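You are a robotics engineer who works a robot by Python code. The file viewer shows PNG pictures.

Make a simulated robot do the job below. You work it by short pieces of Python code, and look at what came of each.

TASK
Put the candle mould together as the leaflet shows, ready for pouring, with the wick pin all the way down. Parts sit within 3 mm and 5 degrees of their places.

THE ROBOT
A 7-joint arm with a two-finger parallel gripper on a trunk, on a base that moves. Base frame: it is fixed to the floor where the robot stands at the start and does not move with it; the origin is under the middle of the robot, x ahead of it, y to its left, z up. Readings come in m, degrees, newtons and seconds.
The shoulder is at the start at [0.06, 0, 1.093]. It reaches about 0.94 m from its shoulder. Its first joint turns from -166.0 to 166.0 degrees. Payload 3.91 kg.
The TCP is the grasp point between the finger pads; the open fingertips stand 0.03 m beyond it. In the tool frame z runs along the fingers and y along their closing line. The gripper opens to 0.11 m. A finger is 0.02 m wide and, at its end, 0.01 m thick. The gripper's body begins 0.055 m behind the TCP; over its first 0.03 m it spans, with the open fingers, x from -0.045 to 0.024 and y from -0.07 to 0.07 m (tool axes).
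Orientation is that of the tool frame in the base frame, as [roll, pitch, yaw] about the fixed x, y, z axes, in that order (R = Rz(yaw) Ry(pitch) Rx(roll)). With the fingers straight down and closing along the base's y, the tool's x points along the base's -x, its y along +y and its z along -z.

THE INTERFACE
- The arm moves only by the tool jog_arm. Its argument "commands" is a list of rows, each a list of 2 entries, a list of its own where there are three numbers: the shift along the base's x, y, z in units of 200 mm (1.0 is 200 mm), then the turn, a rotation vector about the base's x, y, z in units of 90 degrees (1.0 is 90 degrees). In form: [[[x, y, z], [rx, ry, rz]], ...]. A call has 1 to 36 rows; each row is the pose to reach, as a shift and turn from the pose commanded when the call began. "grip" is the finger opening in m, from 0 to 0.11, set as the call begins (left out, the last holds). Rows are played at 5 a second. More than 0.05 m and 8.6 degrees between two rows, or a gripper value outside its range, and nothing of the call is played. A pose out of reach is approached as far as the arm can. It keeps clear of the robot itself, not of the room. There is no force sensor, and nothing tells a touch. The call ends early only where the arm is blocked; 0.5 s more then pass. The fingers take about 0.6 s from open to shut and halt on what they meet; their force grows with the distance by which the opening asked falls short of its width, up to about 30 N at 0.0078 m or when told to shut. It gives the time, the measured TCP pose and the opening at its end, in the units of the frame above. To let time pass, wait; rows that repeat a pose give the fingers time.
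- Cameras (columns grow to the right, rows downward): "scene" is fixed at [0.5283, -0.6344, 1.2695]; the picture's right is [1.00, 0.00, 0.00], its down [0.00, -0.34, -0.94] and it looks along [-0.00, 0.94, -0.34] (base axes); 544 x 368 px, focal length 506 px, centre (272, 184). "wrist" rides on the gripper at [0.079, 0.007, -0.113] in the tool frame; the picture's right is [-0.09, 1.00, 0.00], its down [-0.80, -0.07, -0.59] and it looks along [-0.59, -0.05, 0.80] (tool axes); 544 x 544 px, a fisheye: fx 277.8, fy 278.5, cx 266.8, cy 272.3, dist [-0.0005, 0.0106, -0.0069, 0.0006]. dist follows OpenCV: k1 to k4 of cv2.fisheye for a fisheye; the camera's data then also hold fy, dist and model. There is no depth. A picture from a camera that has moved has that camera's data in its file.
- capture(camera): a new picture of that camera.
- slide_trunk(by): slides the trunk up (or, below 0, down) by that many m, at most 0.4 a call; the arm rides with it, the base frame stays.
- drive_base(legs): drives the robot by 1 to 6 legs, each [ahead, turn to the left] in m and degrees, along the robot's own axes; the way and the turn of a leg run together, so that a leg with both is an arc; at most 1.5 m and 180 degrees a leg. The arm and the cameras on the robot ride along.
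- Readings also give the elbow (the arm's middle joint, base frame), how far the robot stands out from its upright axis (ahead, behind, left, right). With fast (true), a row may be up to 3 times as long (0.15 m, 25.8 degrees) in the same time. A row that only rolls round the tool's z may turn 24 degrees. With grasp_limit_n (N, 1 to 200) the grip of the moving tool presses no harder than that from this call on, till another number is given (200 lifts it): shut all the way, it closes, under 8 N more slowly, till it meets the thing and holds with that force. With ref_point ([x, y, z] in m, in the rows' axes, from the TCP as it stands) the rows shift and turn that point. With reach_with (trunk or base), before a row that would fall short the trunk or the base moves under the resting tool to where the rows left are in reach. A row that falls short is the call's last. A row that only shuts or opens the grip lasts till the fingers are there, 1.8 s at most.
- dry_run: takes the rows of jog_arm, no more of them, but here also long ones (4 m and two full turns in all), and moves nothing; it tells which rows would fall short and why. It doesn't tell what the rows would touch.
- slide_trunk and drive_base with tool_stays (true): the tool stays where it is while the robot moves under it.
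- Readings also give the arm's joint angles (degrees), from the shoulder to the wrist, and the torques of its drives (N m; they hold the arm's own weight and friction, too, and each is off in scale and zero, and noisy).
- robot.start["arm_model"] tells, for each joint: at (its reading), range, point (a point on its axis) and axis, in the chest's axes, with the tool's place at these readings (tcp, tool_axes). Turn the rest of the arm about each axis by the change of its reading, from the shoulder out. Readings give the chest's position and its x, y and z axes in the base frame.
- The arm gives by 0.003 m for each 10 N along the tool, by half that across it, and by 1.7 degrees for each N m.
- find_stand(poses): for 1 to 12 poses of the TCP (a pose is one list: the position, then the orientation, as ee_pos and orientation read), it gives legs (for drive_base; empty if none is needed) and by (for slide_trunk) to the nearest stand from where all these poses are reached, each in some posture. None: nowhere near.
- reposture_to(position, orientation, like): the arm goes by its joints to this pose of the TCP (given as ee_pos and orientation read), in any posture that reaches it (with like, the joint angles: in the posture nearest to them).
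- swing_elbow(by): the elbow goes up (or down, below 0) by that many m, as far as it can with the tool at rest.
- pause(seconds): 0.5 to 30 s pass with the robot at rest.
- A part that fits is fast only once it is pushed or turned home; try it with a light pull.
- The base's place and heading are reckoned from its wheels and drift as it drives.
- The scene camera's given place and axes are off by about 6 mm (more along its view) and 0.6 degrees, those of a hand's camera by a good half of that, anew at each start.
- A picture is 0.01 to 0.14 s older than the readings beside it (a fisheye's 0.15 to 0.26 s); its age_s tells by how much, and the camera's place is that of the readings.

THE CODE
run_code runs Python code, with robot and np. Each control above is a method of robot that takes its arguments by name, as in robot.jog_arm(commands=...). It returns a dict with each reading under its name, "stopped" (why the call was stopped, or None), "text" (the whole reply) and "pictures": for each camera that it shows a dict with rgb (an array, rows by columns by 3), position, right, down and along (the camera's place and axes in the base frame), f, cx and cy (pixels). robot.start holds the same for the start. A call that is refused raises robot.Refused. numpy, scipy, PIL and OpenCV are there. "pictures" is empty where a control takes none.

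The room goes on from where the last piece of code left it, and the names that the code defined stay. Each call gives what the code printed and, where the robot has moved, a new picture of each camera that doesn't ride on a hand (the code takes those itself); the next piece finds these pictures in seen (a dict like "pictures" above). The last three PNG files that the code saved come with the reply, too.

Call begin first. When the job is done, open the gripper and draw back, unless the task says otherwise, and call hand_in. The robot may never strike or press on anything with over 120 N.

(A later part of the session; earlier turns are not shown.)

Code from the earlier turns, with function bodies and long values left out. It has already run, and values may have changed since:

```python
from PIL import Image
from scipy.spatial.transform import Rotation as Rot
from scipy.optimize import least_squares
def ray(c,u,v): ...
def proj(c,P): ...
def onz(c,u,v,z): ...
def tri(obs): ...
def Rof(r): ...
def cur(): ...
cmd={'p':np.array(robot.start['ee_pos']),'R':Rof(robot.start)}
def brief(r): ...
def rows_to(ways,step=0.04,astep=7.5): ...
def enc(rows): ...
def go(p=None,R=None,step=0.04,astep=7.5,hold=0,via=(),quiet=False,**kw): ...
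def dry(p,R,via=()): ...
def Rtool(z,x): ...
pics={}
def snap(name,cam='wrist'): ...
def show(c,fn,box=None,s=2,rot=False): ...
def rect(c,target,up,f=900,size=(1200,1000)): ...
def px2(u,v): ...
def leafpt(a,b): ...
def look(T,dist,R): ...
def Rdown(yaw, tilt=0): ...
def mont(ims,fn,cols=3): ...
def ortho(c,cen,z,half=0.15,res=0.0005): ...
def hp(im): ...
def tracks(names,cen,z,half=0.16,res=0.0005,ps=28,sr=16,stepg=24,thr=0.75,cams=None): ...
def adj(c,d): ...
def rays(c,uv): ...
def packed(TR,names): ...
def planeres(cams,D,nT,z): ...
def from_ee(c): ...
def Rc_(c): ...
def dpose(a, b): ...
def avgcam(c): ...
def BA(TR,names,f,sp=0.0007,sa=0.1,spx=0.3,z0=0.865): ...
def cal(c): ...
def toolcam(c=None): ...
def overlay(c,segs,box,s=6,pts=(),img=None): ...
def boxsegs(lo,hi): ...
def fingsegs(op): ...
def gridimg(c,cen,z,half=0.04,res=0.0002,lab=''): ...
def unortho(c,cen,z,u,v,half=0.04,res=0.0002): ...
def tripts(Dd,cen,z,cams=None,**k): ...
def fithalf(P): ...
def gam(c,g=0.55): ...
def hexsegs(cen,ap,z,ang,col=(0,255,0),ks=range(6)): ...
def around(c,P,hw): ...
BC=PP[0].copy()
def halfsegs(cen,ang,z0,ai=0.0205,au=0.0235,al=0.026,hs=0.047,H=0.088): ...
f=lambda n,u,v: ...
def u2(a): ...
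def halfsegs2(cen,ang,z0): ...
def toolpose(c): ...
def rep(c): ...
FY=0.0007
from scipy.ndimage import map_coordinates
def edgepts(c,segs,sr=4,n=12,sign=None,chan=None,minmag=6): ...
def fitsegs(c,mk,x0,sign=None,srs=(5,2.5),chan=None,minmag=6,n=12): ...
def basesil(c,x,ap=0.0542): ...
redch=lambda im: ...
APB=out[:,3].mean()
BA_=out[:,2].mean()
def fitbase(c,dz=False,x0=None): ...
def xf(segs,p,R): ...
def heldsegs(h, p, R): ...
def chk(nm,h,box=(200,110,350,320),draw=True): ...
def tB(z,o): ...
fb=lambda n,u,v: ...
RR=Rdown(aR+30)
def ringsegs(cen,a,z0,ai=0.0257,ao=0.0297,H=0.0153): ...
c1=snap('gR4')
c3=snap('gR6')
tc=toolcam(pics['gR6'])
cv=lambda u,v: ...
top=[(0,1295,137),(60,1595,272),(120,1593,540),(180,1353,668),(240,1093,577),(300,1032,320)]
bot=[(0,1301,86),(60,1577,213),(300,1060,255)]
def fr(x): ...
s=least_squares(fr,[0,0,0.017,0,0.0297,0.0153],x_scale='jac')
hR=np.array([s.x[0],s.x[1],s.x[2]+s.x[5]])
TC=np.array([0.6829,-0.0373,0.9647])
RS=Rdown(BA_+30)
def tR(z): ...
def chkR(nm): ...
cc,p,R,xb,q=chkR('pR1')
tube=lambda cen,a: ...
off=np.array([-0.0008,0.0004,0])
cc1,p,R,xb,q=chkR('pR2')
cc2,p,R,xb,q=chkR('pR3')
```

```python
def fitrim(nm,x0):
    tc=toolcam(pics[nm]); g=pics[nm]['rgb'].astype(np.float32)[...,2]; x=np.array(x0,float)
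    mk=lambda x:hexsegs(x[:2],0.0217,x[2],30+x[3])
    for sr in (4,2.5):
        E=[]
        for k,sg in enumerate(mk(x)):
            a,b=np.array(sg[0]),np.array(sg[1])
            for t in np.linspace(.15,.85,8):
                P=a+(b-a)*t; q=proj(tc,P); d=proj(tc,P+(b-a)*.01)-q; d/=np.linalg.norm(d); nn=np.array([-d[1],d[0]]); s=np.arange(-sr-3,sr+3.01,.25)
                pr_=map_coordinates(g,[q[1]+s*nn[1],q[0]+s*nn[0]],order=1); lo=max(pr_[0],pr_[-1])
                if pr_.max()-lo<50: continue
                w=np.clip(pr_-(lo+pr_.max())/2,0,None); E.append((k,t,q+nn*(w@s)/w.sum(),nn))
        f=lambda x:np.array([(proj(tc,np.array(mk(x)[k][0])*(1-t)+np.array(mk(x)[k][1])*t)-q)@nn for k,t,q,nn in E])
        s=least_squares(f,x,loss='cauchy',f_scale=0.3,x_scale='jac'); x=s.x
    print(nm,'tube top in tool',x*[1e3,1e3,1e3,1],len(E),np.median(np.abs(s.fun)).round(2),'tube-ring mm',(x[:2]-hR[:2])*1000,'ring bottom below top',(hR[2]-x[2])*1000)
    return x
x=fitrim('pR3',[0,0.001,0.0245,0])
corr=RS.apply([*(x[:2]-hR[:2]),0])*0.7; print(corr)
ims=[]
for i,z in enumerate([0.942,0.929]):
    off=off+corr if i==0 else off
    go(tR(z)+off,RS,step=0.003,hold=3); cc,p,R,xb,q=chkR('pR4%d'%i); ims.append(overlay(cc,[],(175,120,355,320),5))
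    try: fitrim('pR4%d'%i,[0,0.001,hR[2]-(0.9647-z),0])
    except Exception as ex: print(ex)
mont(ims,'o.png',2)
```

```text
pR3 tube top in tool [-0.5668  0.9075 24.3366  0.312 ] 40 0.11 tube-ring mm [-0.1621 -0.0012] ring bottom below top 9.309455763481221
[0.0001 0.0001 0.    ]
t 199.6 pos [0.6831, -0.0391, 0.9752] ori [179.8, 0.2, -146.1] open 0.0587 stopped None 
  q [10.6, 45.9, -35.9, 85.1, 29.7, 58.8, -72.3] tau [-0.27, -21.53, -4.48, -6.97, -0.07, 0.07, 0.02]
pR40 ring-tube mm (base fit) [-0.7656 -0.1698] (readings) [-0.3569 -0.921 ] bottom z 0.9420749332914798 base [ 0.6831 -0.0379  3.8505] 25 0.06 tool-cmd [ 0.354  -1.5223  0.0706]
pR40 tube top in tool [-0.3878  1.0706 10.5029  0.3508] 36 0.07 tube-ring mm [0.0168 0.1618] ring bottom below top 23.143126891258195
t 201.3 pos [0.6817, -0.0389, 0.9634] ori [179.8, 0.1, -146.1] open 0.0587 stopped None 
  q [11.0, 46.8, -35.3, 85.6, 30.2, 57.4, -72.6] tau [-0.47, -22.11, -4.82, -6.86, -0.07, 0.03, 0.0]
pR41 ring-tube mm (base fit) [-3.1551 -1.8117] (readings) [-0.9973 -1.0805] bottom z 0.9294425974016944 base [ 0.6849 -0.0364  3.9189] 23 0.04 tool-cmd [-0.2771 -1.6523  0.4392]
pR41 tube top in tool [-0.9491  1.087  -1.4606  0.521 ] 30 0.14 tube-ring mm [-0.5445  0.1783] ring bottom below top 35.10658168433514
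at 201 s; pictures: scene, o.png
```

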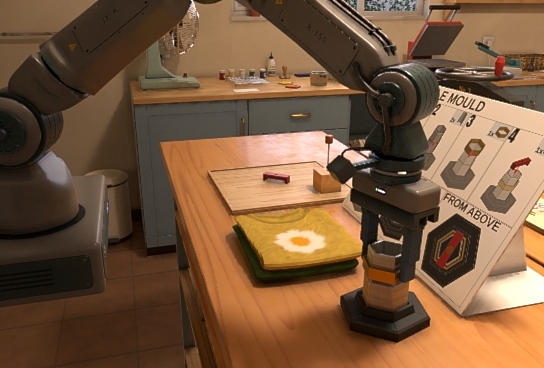

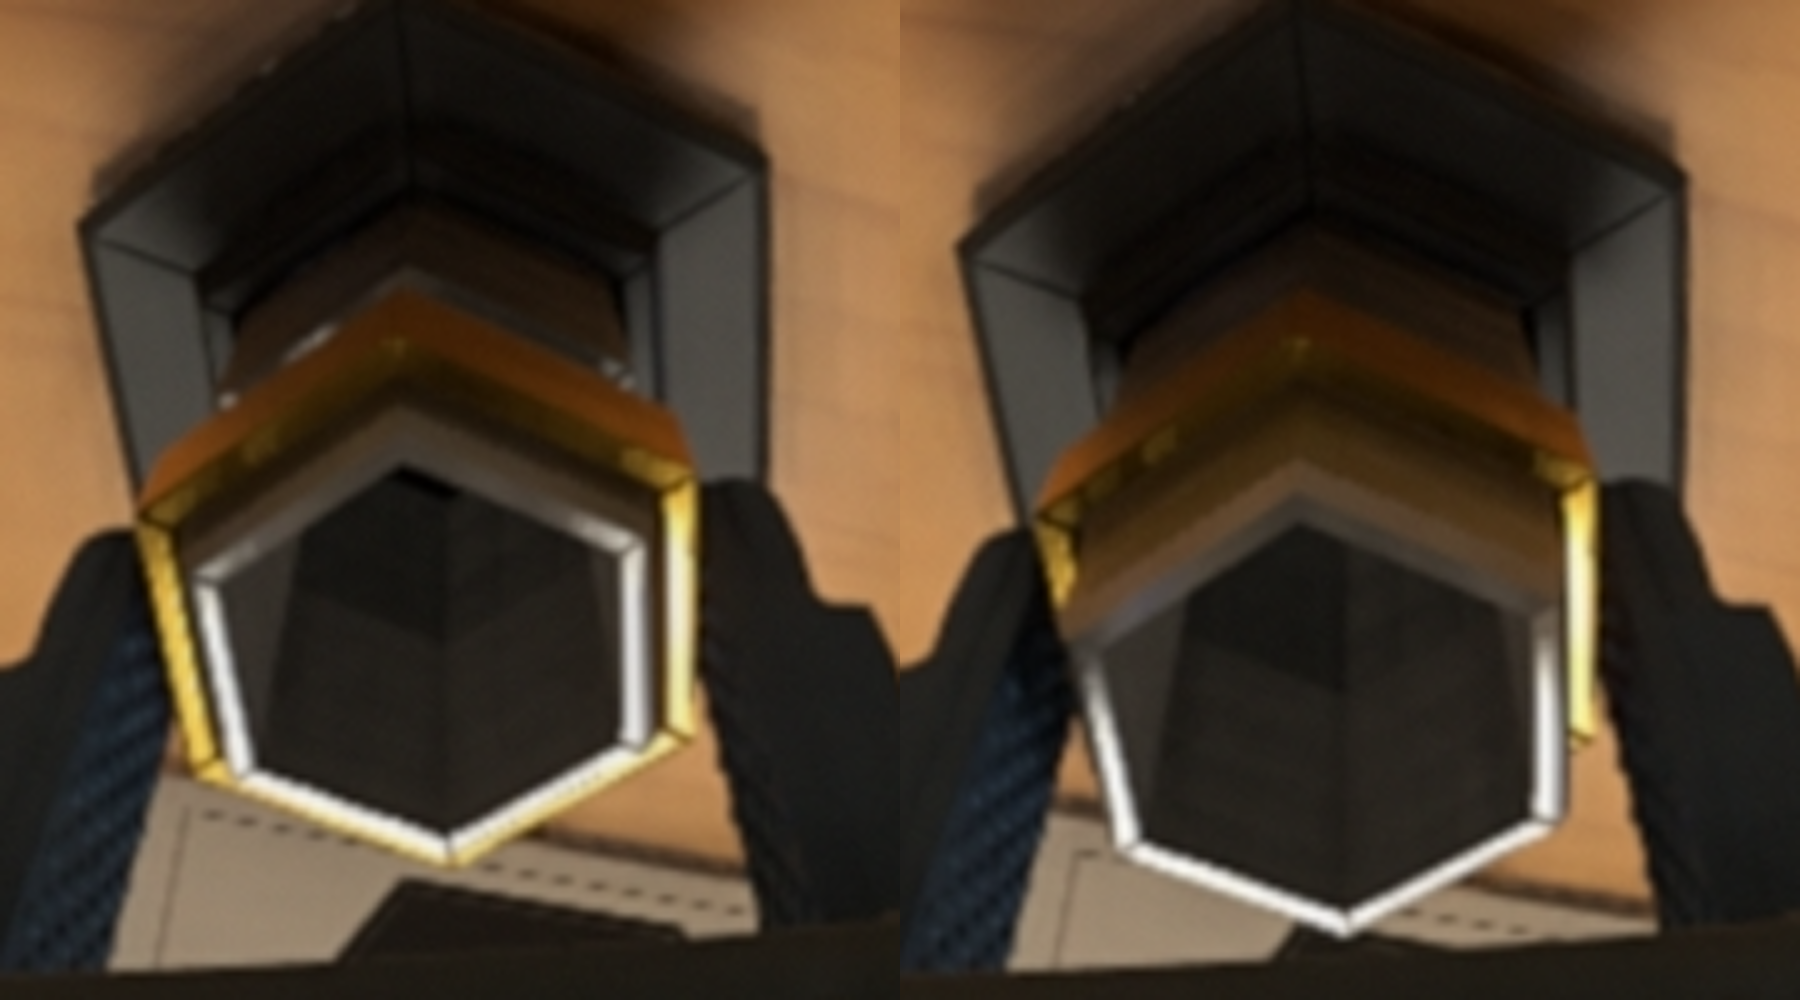

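```python
off=off+RS.apply([-0.0003,0.0001,0])
for i,z in enumerate([0.926,0.924,0.922,0.920]):
    r=go(tR(z)+off,RS,step=0.002,hold=3); c=snap('pR5%d'%i)
    x=fitrim('pR5%d'%i,[-0.0005,0.001,hR[2]-(0.9647-max(z,0.922)),0.4])
    if r['joint torques'][3]>-5.2: print('touch'); break
mont([overlay(c,[],(175,120,355,320),5),overlay(snap('s','scene'),[],(340,200,440,340),7)],'o.png',2)
```

```text
t 202.4 pos [0.6828, -0.0378, 0.9586] ori [179.8, 0.1, -146.1] open 0.0587 stopped None 
  q [11.0, 47.1, -35.1, 85.7, 30.3, 57.1, -72.6] tau [0.11, -21.37, -4.13, -6.68, 0.04, -0.07, 0.04]
pR50 tube top in tool [-0.2185  0.6303 -4.6917  0.4569] 27 0.13 tube-ring mm [ 0.1862 -0.2784] ring bottom below top 38.33775440057577
t 203.5 pos [0.6828, -0.0374, 0.9577] ori [179.8, 0.1, -146.1] open 0.0587 stopped None 
  q [11.0, 47.2, -35.0, 85.7, 30.4, 56.9, -72.6] tau [-0.24, -21.9, -4.47, -6.8, -0.03, 0.03, 0.01]
pR51 tube top in tool [-0.137   0.7832 -6.7064  0.7731] 29 0.14 tube-ring mm [ 0.2676 -0.1255] ring bottom below top 40.35242089680274
t 204.6 pos [0.6828, -0.0371, 0.9554] ori [179.8, 0.1, -146.1] open 0.0587 stopped None 
  q [11.1, 47.4, -34.9, 85.8, 30.4, 56.6, -72.6] tau [0.07, -21.86, -4.49, -6.51, -0.02, 0.0, 0.0]
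pR52 tube top in tool [-0.0727  0.8256 -8.5623  0.7033] 25 0.13 tube-ring mm [ 0.3319 -0.0831] ring bottom below top 42.20827636581171
t 205.7 pos [0.6827, -0.0369, 0.9552] ori [-179.9, 0.0, -146.1] open 0.0587 stopped None 
  q [10.9, 47.4, -34.9, 85.9, 30.3, 56.4, -72.5] tau [-0.5, -19.29, -3.0, -5.06, 0.18, 0.15, 0.01]
pR53 tube top in tool [ 0.1876  0.6265 -8.8993  0.5404] 25 0.11 tube-ring mm [ 0.5922 -0.2822] ring bottom below top 42.545355925556926
touch
at 206 s; pictures: scene, o.png
```

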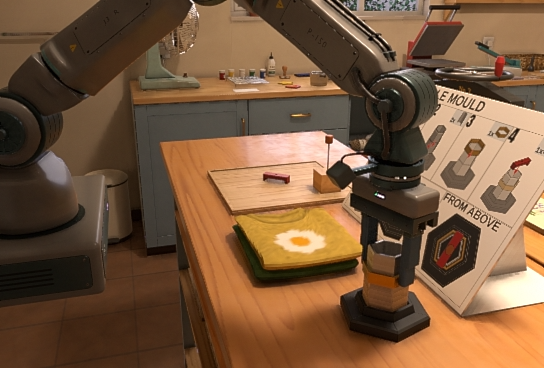

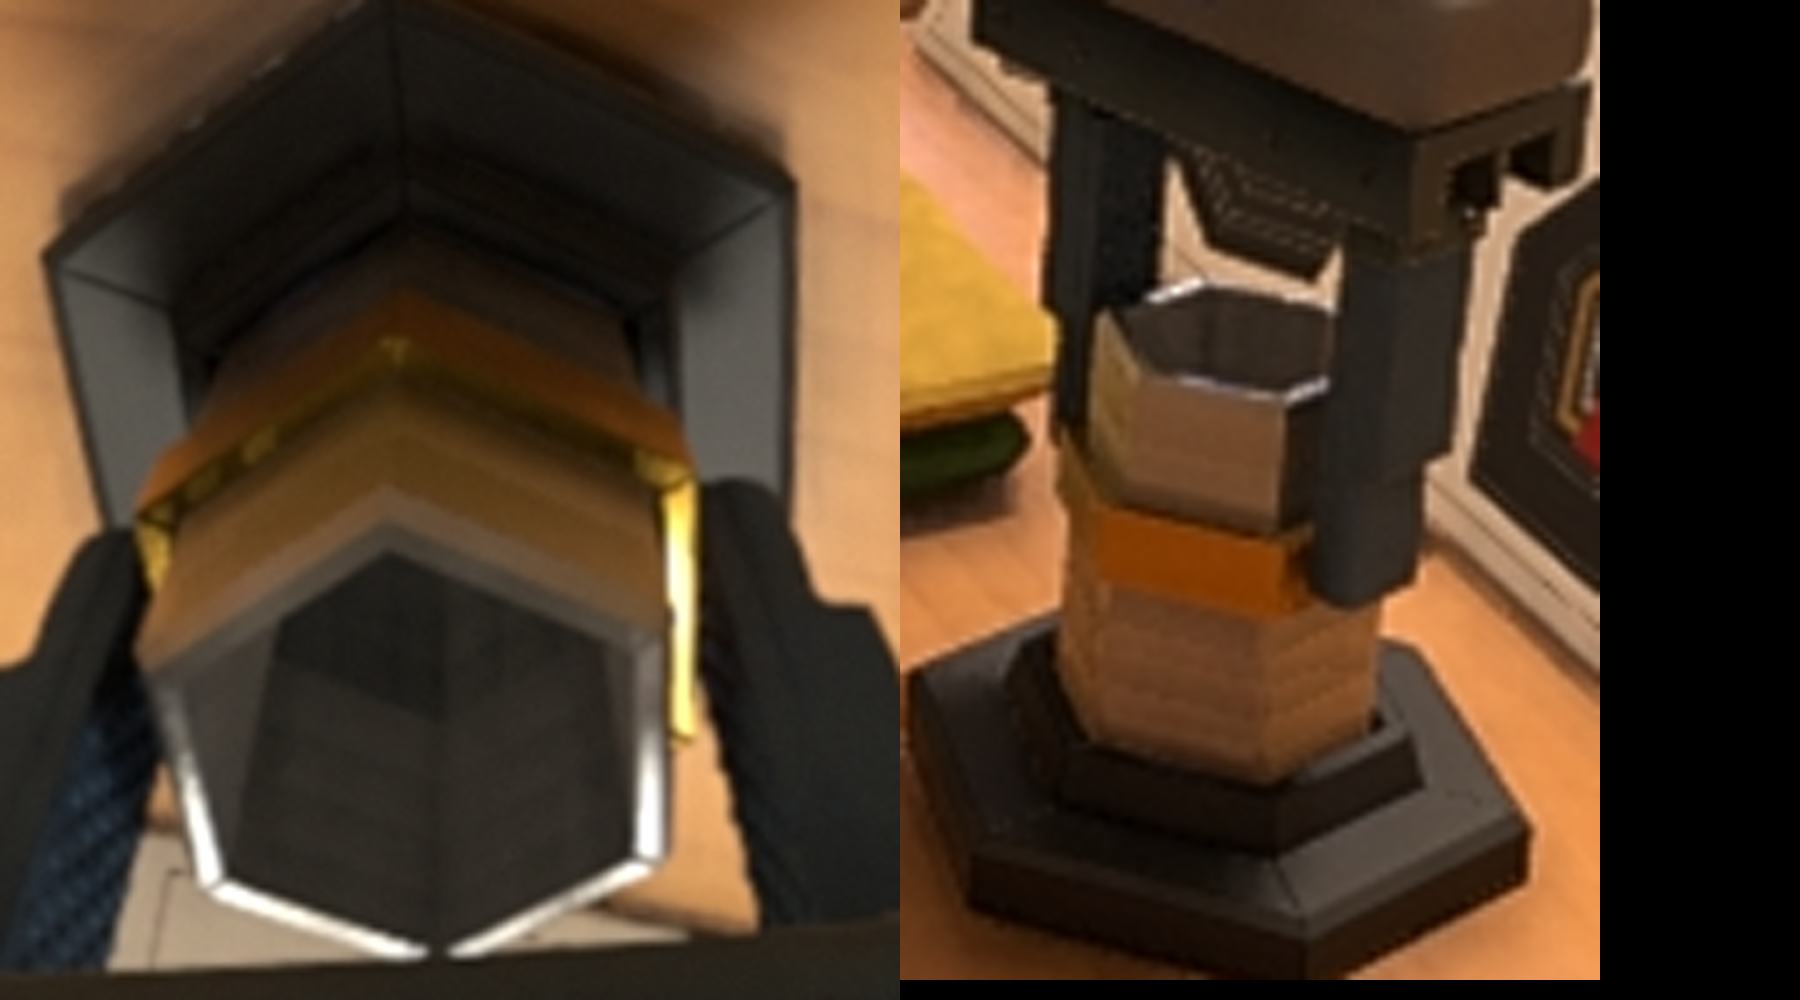

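```python
go(tR(0.9215)+off,RS,hold=2,quiet=True)
go(grip=0.074,hold=4)
go(cmd['p']+[0,0,0.10],step=0.012,hold=2); c=snap('rR')
GC=np.array([0.5415,0.5062,0.886]); aG=-25.7
Rv=Rdown(aG+90,50); pv=look(GC-[0,0,0.008],0.22,Rv); print(pv, (pv+Rv.apply([0,0,0.03])), pv+Rv.apply([0.115,0,-0.115]))
dry(pv,Rv,via=[([0.55,0.3,1.08],Rdown(50))])
mont([overlay(c,[],(175,100,355,300),5),overlay(snap('s','scene'),[],(340,200,440,340),7)],'o.png',2)
```

```text
t 207.8 pos [0.6831, -0.0383, 0.9553] ori [180.0, 0.0, -146.1] open 0.0745 stopped None 
  q [11.0, 47.4, -34.9, 85.9, 30.4, 56.3, -72.6] tau [-0.34, -21.48, -4.21, -6.41, -0.02, 0.0, 0.02]
t 210.2 pos [0.6821, -0.0391, 1.0545] ori [-179.9, 0.0, -146.3] open 0.0745 stopped None 
  q [9.5, 40.7, -38.6, 80.7, 26.1, 67.7, -69.5] tau [0.16, -19.59, -3.99, -7.58, -0.04, 0.05, 0.04]
[0.5213 0.4481 0.9606] [0.5313 0.4688 0.9414] [0.451  0.3021 0.9465]
every row is in reach
at 210 s; pictures: scene, o.png
```

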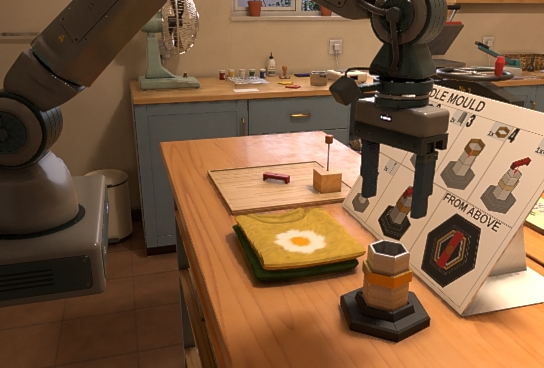

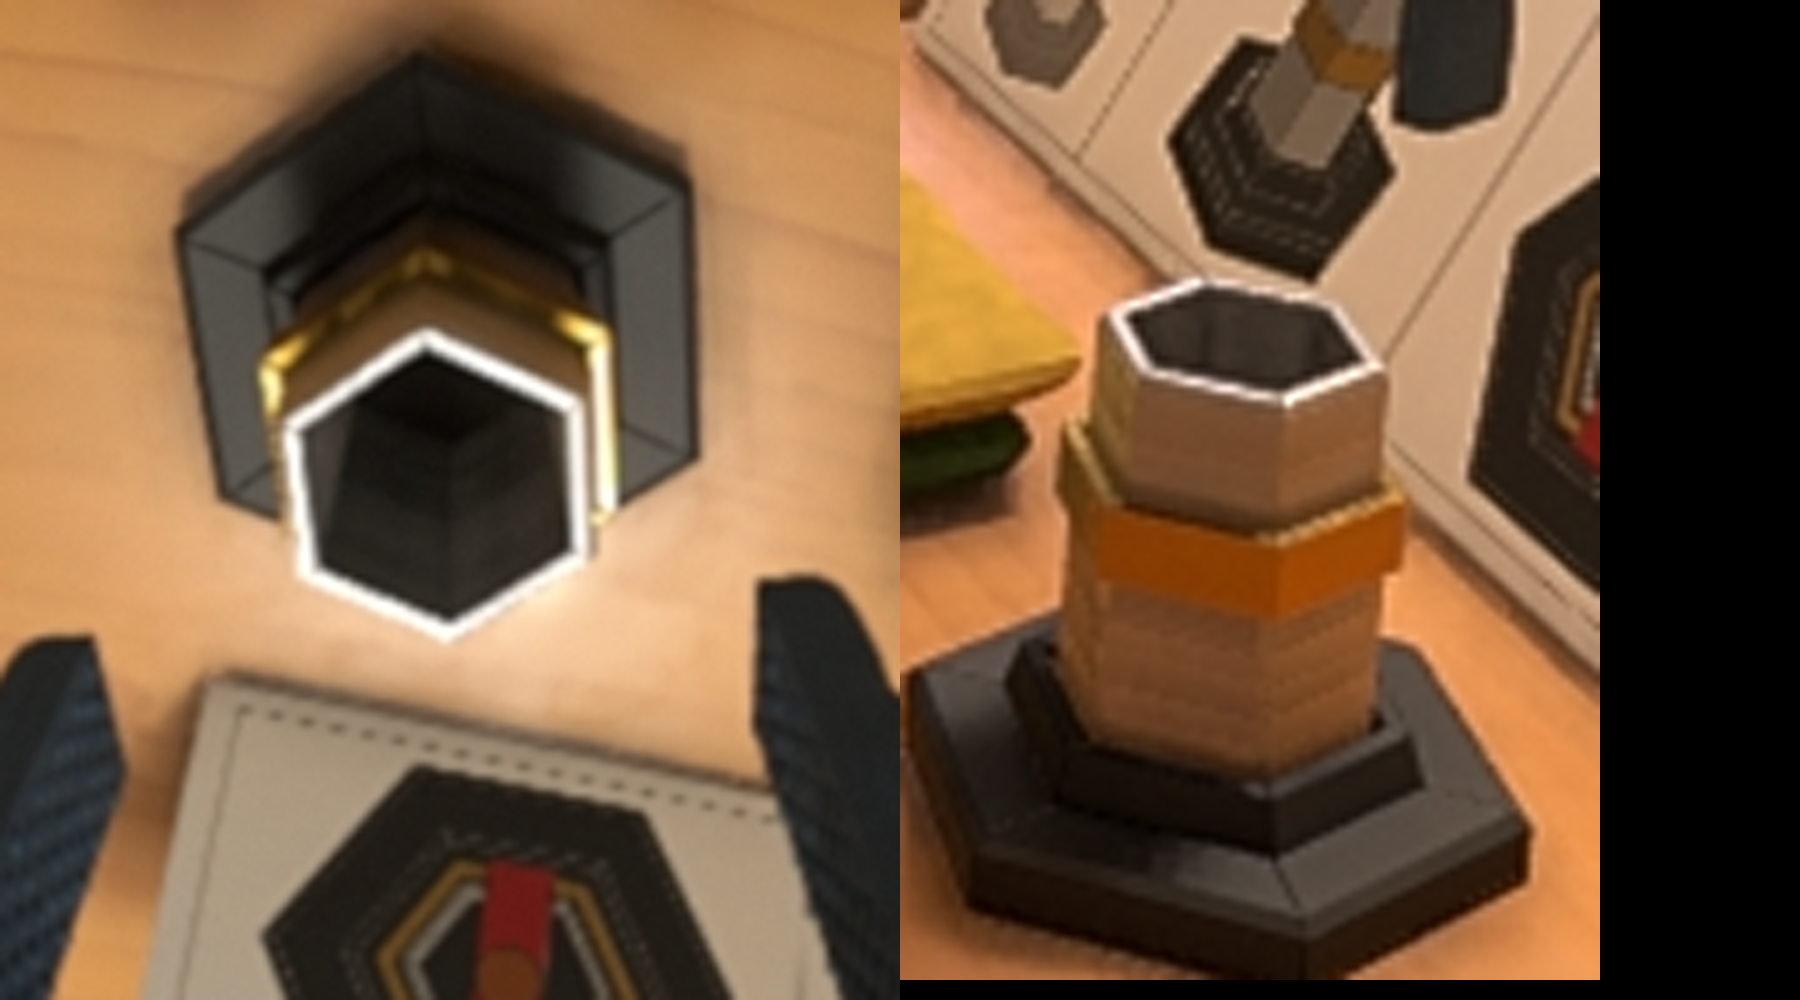

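```python
Rv=Rdown(aG+90,42); pv=look(GC-[0,0,0.008],0.21,Rv); print(pv, (pv+Rv.apply([0,0,0.03])), pv+Rv.apply([0.115,0,-0.115]))
go(pv,Rv,via=[([0.66,0.0,1.08],RS),([0.55,0.3,1.08],Rdown(50)),(pv+[0,0,0.06],Rv)],hold=4)
c=snap('vG'); cc=cal(c)
def bridgesegs(cen,a,ztop,L=0.0316,W=0.0087,tb=0.010,H=0.0176,li=0.025):
    S=boxsegs([-L,-W,-tb],[L,W,0])+[(*s,(0,255,255)) for s in boxsegs([li,-W,-H],[L,W,-tb])+boxsegs([-L,-W,-H],[-li,W,-tb])]
    return xf(S,np.array([cen[0],cen[1],ztop]),Rot.from_euler('z',a,degrees=True))
b=around(cc,GC,55)
mont([overlay(gam(cc,0.7),bridgesegs(GC,aG,0.886),b,8,pts=[GC]),overlay(gam(cc,0.7),[],b,8)],'o.png',2)
```

```text
[0.5302 0.4665 0.9628] [0.5389 0.4846 0.9405] [0.4597 0.3201 0.9713]
t 214.6 pos [0.5307, 0.4663, 0.9629] ori [-179.8, 41.9, -115.5] open 0.0745 stopped None 
  q [-16.2, 27.7, -1.2, 125.9, 114.2, 24.5, -142.4] tau [-0.18, -16.36, 0.02, -5.45, 0.05, 0.56, 0.04]
at 215 s; pictures: scene, o.png
```

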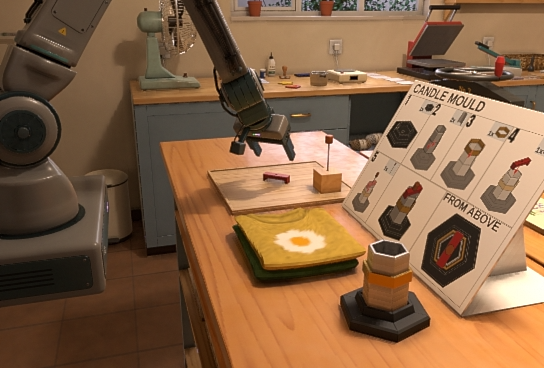

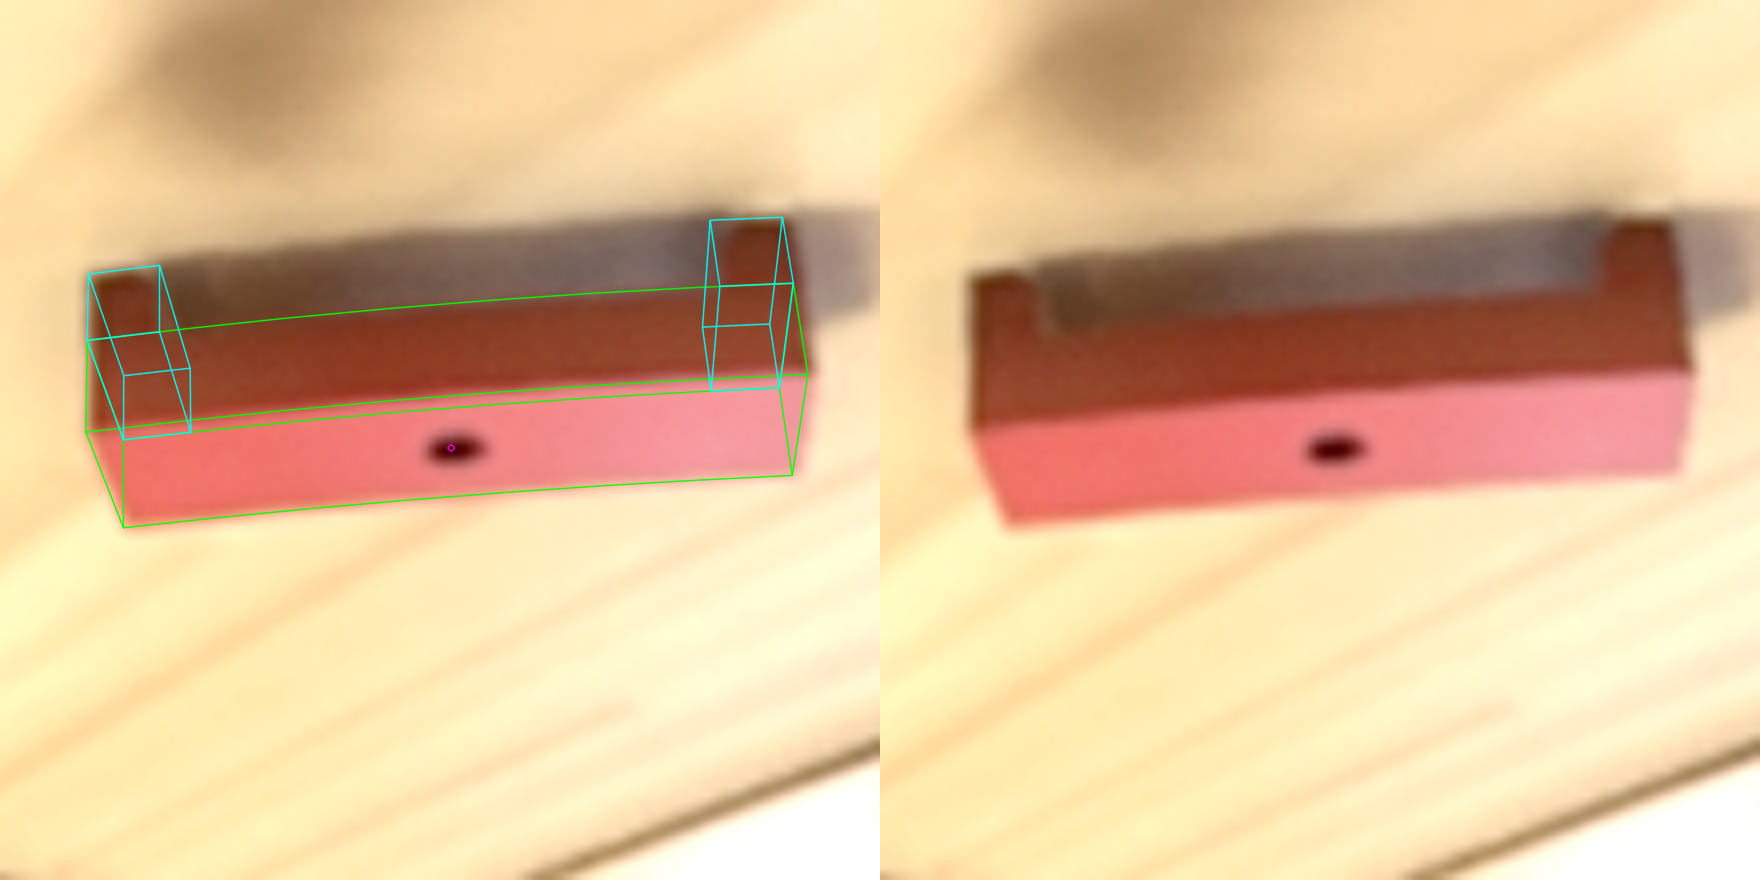

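```python
RG=Rdown(aG); pgG=np.array([GC[0],GC[1],0])-RG.apply([0,FY,0])
go(pgG+[0,0,1.0],RG,via=[(pv+[0,0,0.08],Rv),([0.53,0.49,1.05],Rdown(30))],grip=0.032,quiet=True)
go(pgG+[0,0,0.924],RG,step=0.015,hold=4); c=snap('gG1'); p,R=rep(c); cc=cal(c)
def darkspot(c,P,r=9):
    q=proj(c,P); g=c['rgb'].astype(np.float32)[...,0]; u,v=int(round(q[0])),int(round(q[1])); W=g[v-r:v+r+1,u-r:u+r+1]
    th=(np.median(W)+W.min())/2; w=np.clip(th-W,0,None); V,U=np.mgrid[v-r:v+r+1,u-r:u+r+1]
    return (w*U).sum()/w.sum(),(w*V).sum()/w.sum()
uv=darkspot(cc,GC); q=onz(cc,*uv,0.886); print(q,'hole in tool',R.inv().apply(q-p)*1000)
mont([overlay(cc,bridgesegs(GC,aG,0.886),(200,140,330,310),6,pts=[q]),overlay(cc,[],(200,140,330,310),6)],'o.png',2)
```

```text
t 220.9 pos [0.5415, 0.507, 0.9234] ori [-179.9, 0.0, 154.4] open 0.0321 stopped None 
  q [-52.7, 48.6, -39.6, 93.8, 37.4, 51.7, 39.7] tau [-0.01, -20.64, -4.99, -5.75, -0.05, 0.02, 0.07]
tool [0.5414 0.506  0.923 ] minus cmd mm [ 0.1992  0.3858 -1.0062] rot err [-0.1042  0.0203  0.1204]
[0.541 0.507 0.886] hole in tool [ 0.801   0.8597 36.9919]
at 221 s; pictures: scene, o.png
```

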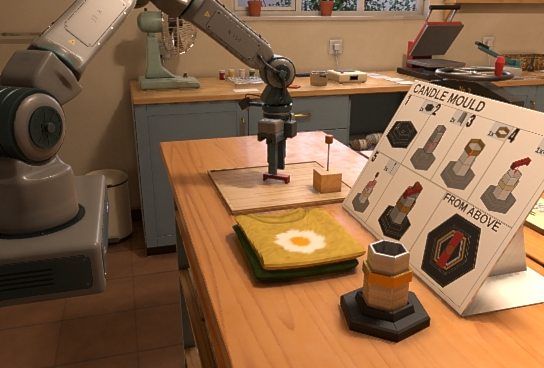

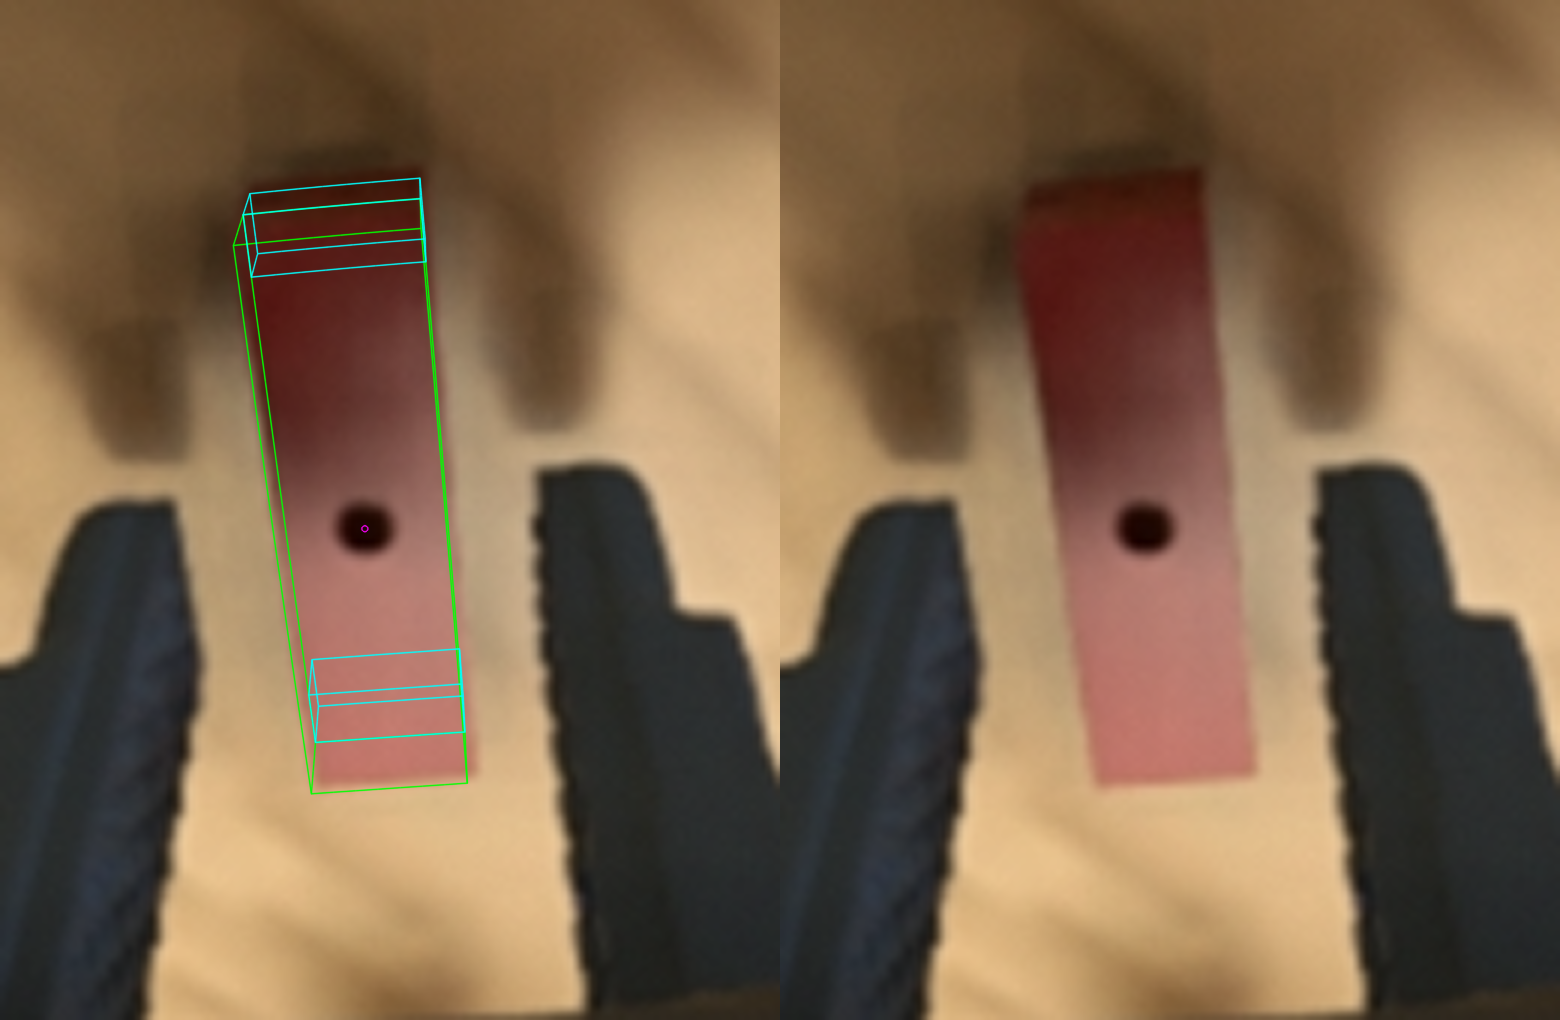

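```python
go(pgG+[0,0,0.9075],RG,step=0.005,hold=3); c0=snap('gG2'); rep(c0)
go(grip=0.0,hold=6,grasp_limit_n=20); c1=snap('gG3'); p3,R3=rep(c1)
go(cmd['p']+[0,0,0.03],step=0.008,hold=2); c2=snap('gG4')
tc=toolcam(pics['gG4'])
def bsegsT(x): # bridge top in tool frame: x,y,z,yaw
    return xf(bridgesegs((0,0),0,0),np.array(x[:3]),Rot.from_euler('z',x[3],degrees=True)*Rot.from_euler('x',180,degrees=True))
zt=p3[2]-0.886; uv=darkspot(tc,[0,0.0007,zt]); q=onz(tc,*uv,zt); print(zt,q)
mont([overlay(c0,[],(200,150,330,320),5),overlay(c1,[],(200,150,330,320),5),overlay(tc,bsegsT([*q,0]),(200,150,330,320),5)],'o.png',3)
```

```text
t 222.4 pos [0.5423, 0.5062, 0.9063] ori [-179.9, 0.0, 154.4] open 0.0321 stopped None 
  q [-52.0, 50.0, -38.5, 94.0, 38.3, 50.0, 39.1] tau [-0.36, -20.72, -4.79, -5.39, -0.03, 0.03, 0.01]
tool [0.5417 0.5054 0.9066] minus cmd mm [ 0.471  -0.1656 -0.8609] rot err [-0.0785  0.0087  0.1188]
t 224.6 pos [0.5423, 0.5061, 0.9062] ori [179.9, 0.0, 154.4] open 0.0171 stopped None 
  q [-51.9, 49.9, -38.3, 94.1, 38.4, 49.8, 39.0] tau [-0.13, -20.77, -4.89, -5.9, 0.02, 0.02, 0.03]
tool [0.5422 0.5052 0.9069] minus cmd mm [ 1.0504 -0.3871 -0.5778] rot err [ 0.0793 -0.0611  0.1576]
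t 225.9 pos [0.5406, 0.5053, 0.9382] ori [179.9, 0.0, 154.4] open 0.0171 stopped None 
  q [-53.5, 47.4, -41.0, 93.8, 37.2, 53.1, 39.7] tau [-0.07, -19.66, -4.85, -6.38, -0.03, 0.06, 0.04]
0.02092222384998832 [0.0007 0.0008 0.0209]
at 226 s; pictures: scene, o.png
```

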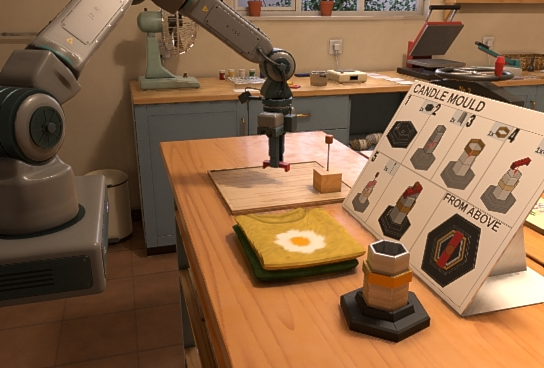

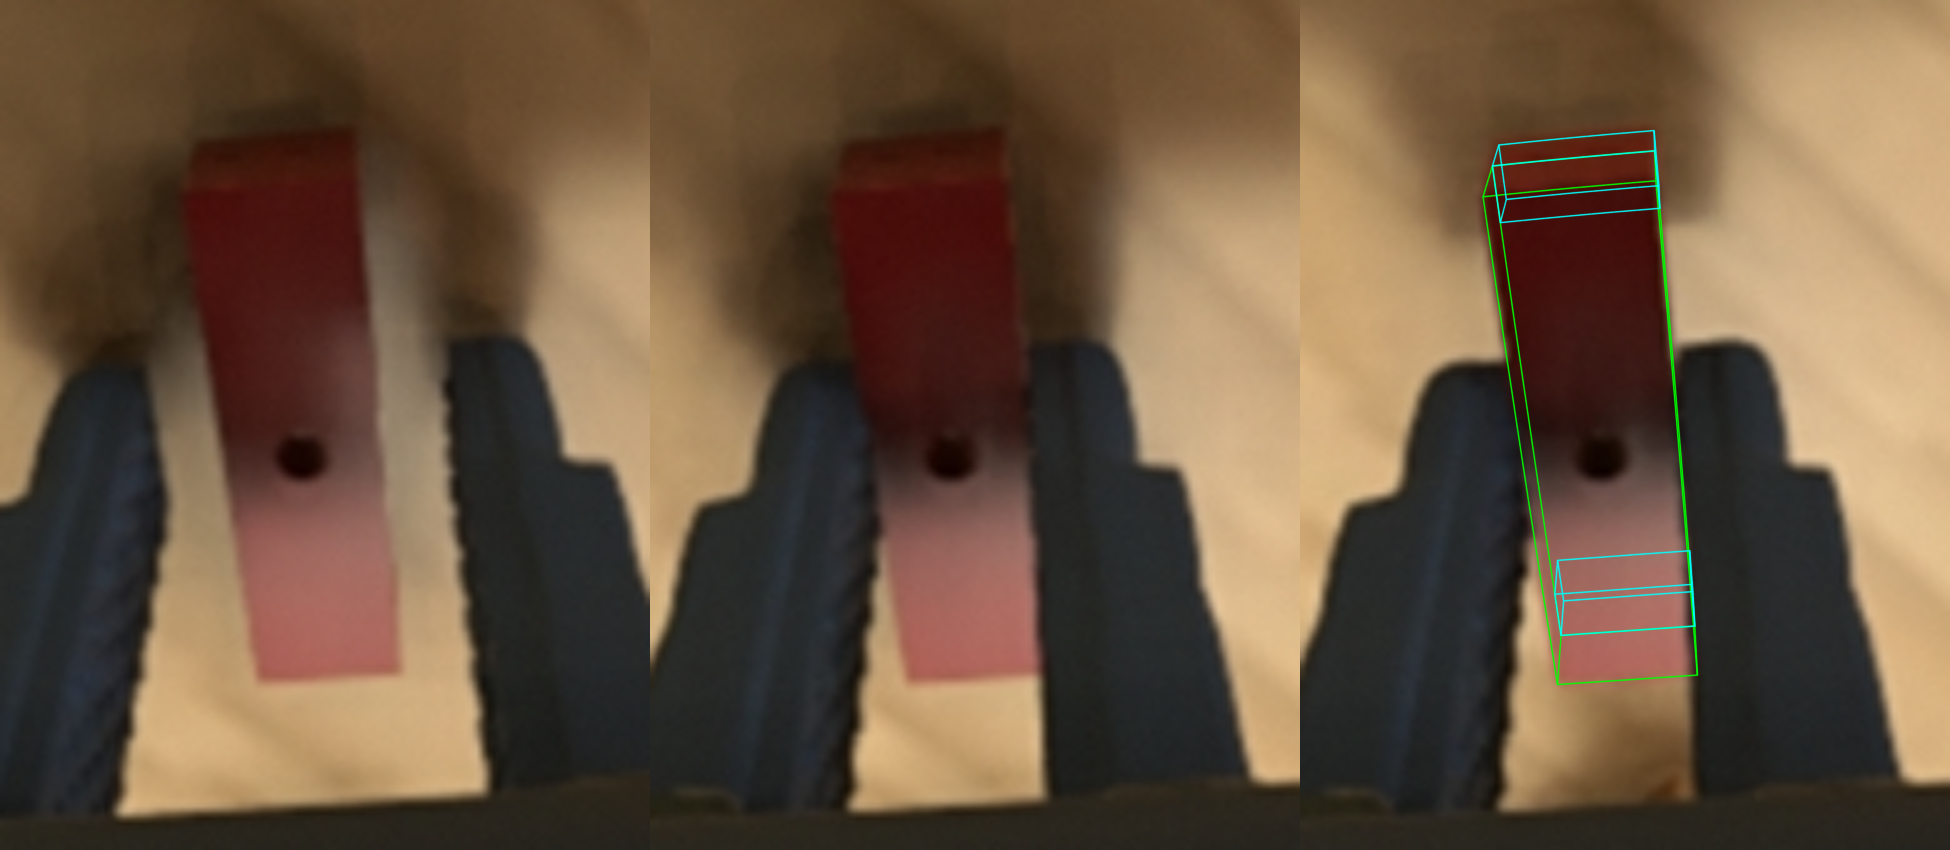

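```python
hG=np.array([0.0009,0.0008,0.0309])
RH=Rdown(BA_)
def tG(z): return np.array([TC[0],TC[1],z])-RH.apply(hG)
go(tG(1.02),RH,via=[([0.54,0.5,1.07],RG),([0.62,0.15,1.08],RH),(tG(1.05),RH)],hold=3,quiet=True); c0=snap('pG0')
go(tG(0.995),RH,step=0.01,hold=3); c1=snap('pG1')
go(tG(0.977),RH,step=0.006,hold=3); c2=snap('pG2')
ims=[]
for c in (c0,c1,c2):
    p,R=rep(c); cc=cal(c); print('bridge-tube',(p+R.apply(hG)-TC)*1000, fitbase(cc))
    ims.append(overlay(cc,hexsegs(TC,0.0217,0.9647,BA_,(255,0,0)),(200,140,330,320),5))
mont(ims,'o.png',3)
```

```text
t 231.7 pos [0.6839, -0.0387, 1.0241] ori [180.0, -0.2, -175.9] open 0.0171 stopped None 
  q [8.1, 43.9, -41.0, 81.9, 29.9, 65.5, -42.2] tau [0.39, -20.51, -4.14, -7.2, -0.04, 0.04, 0.03]
t 233.2 pos [0.6842, -0.0391, 1.0067] ori [180.0, -0.2, -175.9] open 0.0171 stopped None 
  q [8.4, 45.0, -40.1, 83.1, 30.6, 63.4, -42.7] tau [-0.31, -21.12, -4.88, -6.79, -0.04, 0.05, 0.03]
tool [ 0.6849 -0.0379  1.0499] minus cmd mm [ 1.069   0.1546 42.007 ] rot err [0.0209 0.2031 0.1737]
bridge-tube [ 0.9572  0.1628 54.3109] (array([ 0.6829, -0.0362,  3.9193]), 36, np.float64(0.04137887675888139))
tool [ 0.6847 -0.0389  1.0245] minus cmd mm [ 0.8223 -0.8733 16.5929] rot err [0.0653 0.1757 0.1627]
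bridge-tube [ 0.7255 -0.841  28.8968] (array([ 0.6806, -0.039 ,  3.8122]), 48, np.float64(0.2974347785038073))
tool [ 0.684  -0.0387  1.0073] minus cmd mm [ 0.1464 -0.654  -0.6256] rot err [0.0812 0.1887 0.154 ]
bridge-tube [ 0.0426 -0.6129 11.6788] (array([ 0.6823, -0.0369,  4.0128]), 33, np.float64(0.06051741576568826))
at 233 s; pictures: scene, o.png
```

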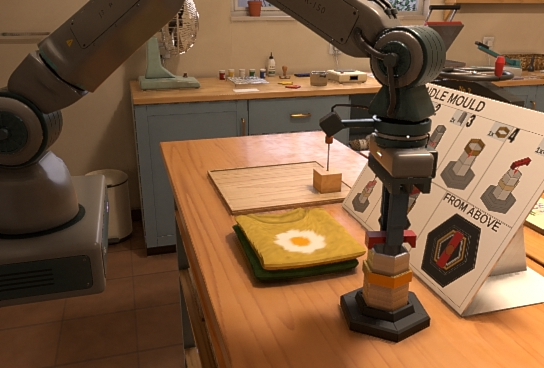

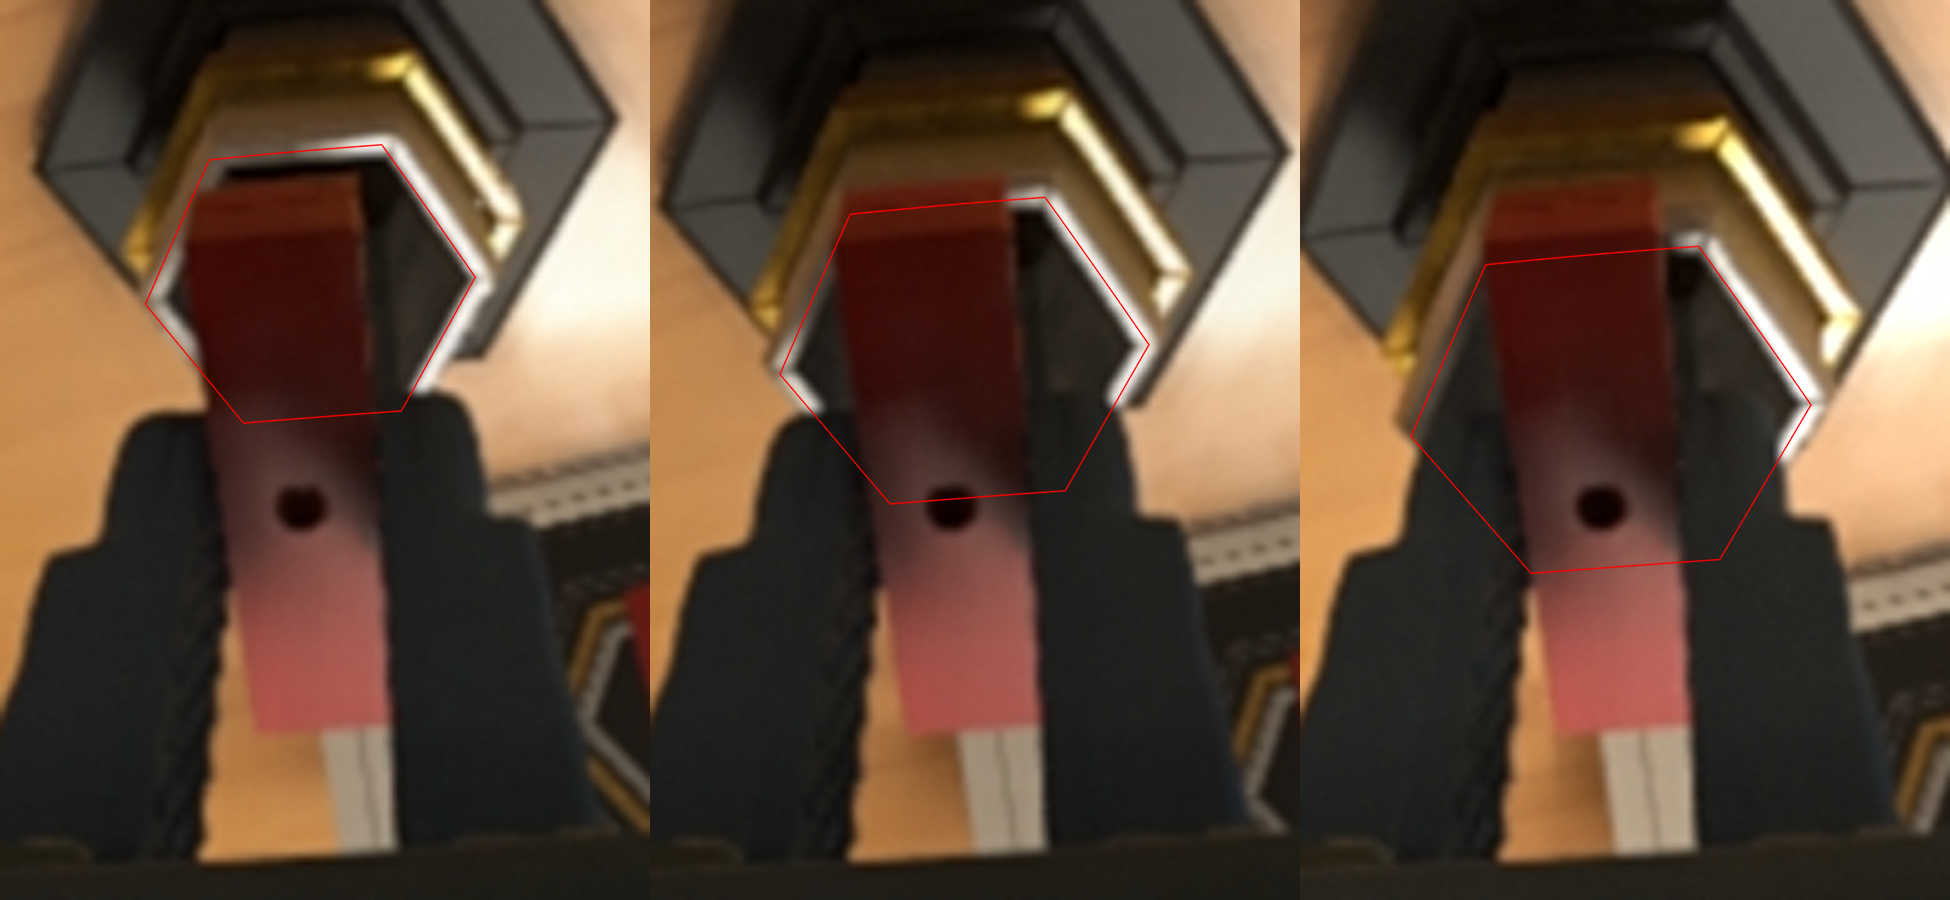

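```python
off=np.array([-0.0004,0.0008,0]); ims=[]
for i,z in enumerate([0.9735,0.968,0.9655,0.9637]):
    r=go(tG(z)+off,RH,step=0.002,hold=3); c=snap('pG3%d'%i); p,R=toolpose(c); cc=cal(c); print('bridge-tube',(p+R.apply(hG)-TC)*1000, fitbase(cc))
    ims.append(overlay(cc,hexsegs(TC,0.0217,0.9647,BA_,(255,0,0)),(205,150,325,320),4))
    if r['joint torques'][3]>-5.3: print('touch'); break
mont(ims,'o.png',4)
Image.fromarray(overlay(snap('s','scene'),[],(340,200,440,340),7)).save('s.png')
```

```text
t 234.3 pos [0.6826, -0.0384, 1.0034] ori [180.0, -0.2, -175.9] open 0.0171 stopped None 
  q [8.3, 45.0, -40.0, 83.6, 30.7, 62.8, -42.7] tau [-0.12, -20.99, -4.46, -7.24, -0.05, 0.03, 0.01]
bridge-tube [-0.8371 -0.9731  8.1202] (array([ 0.6825, -0.0383,  4.0009]), 30, np.float64(0.08451670807015327))
t 235.6 pos [0.6827, -0.0365, 0.9985] ori [180.0, -0.2, -175.9] open 0.0171 stopped None 
  q [8.4, 45.4, -39.7, 83.9, 30.8, 62.2, -42.8] tau [-0.22, -21.05, -4.73, -7.0, -0.04, 0.01, 0.0]
bridge-tube [-0.4907  1.0992  2.713 ] (array([ 0.6825, -0.037 ,  3.9346]), 30, np.float64(0.07121749467601723))
t 236.7 pos [0.6837, -0.0359, 0.9963] ori [180.0, -0.2, -175.9] open 0.0171 stopped None 
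  q [8.4, 45.5, -39.6, 83.9, 30.9, 61.9, -42.9] tau [-0.33, -21.05, -4.8, -7.0, -0.06, 0.03, 0.03]
bridge-tube [-0.0413  1.0041  0.3172] (array([ 0.6829, -0.037 ,  3.9126]), 31, np.float64(0.061053958867376586))
t 237.6 pos [0.684, -0.0388, 0.9955] ori [180.0, -0.2, -175.9] open 0.0171 stopped None 
  q [8.6, 45.6, -39.5, 83.9, 31.0, 61.8, -43.0] tau [-0.13, -20.71, -4.45, -6.36, -0.07, 0.04, 0.04]
bridge-tube [-0.2978 -0.3804 -0.5375] (array([ 0.6825, -0.0373,  3.9435]), 31, np.float64(0.08151233072547427))
at 238 s; pictures: scene, o.png, s.png
```

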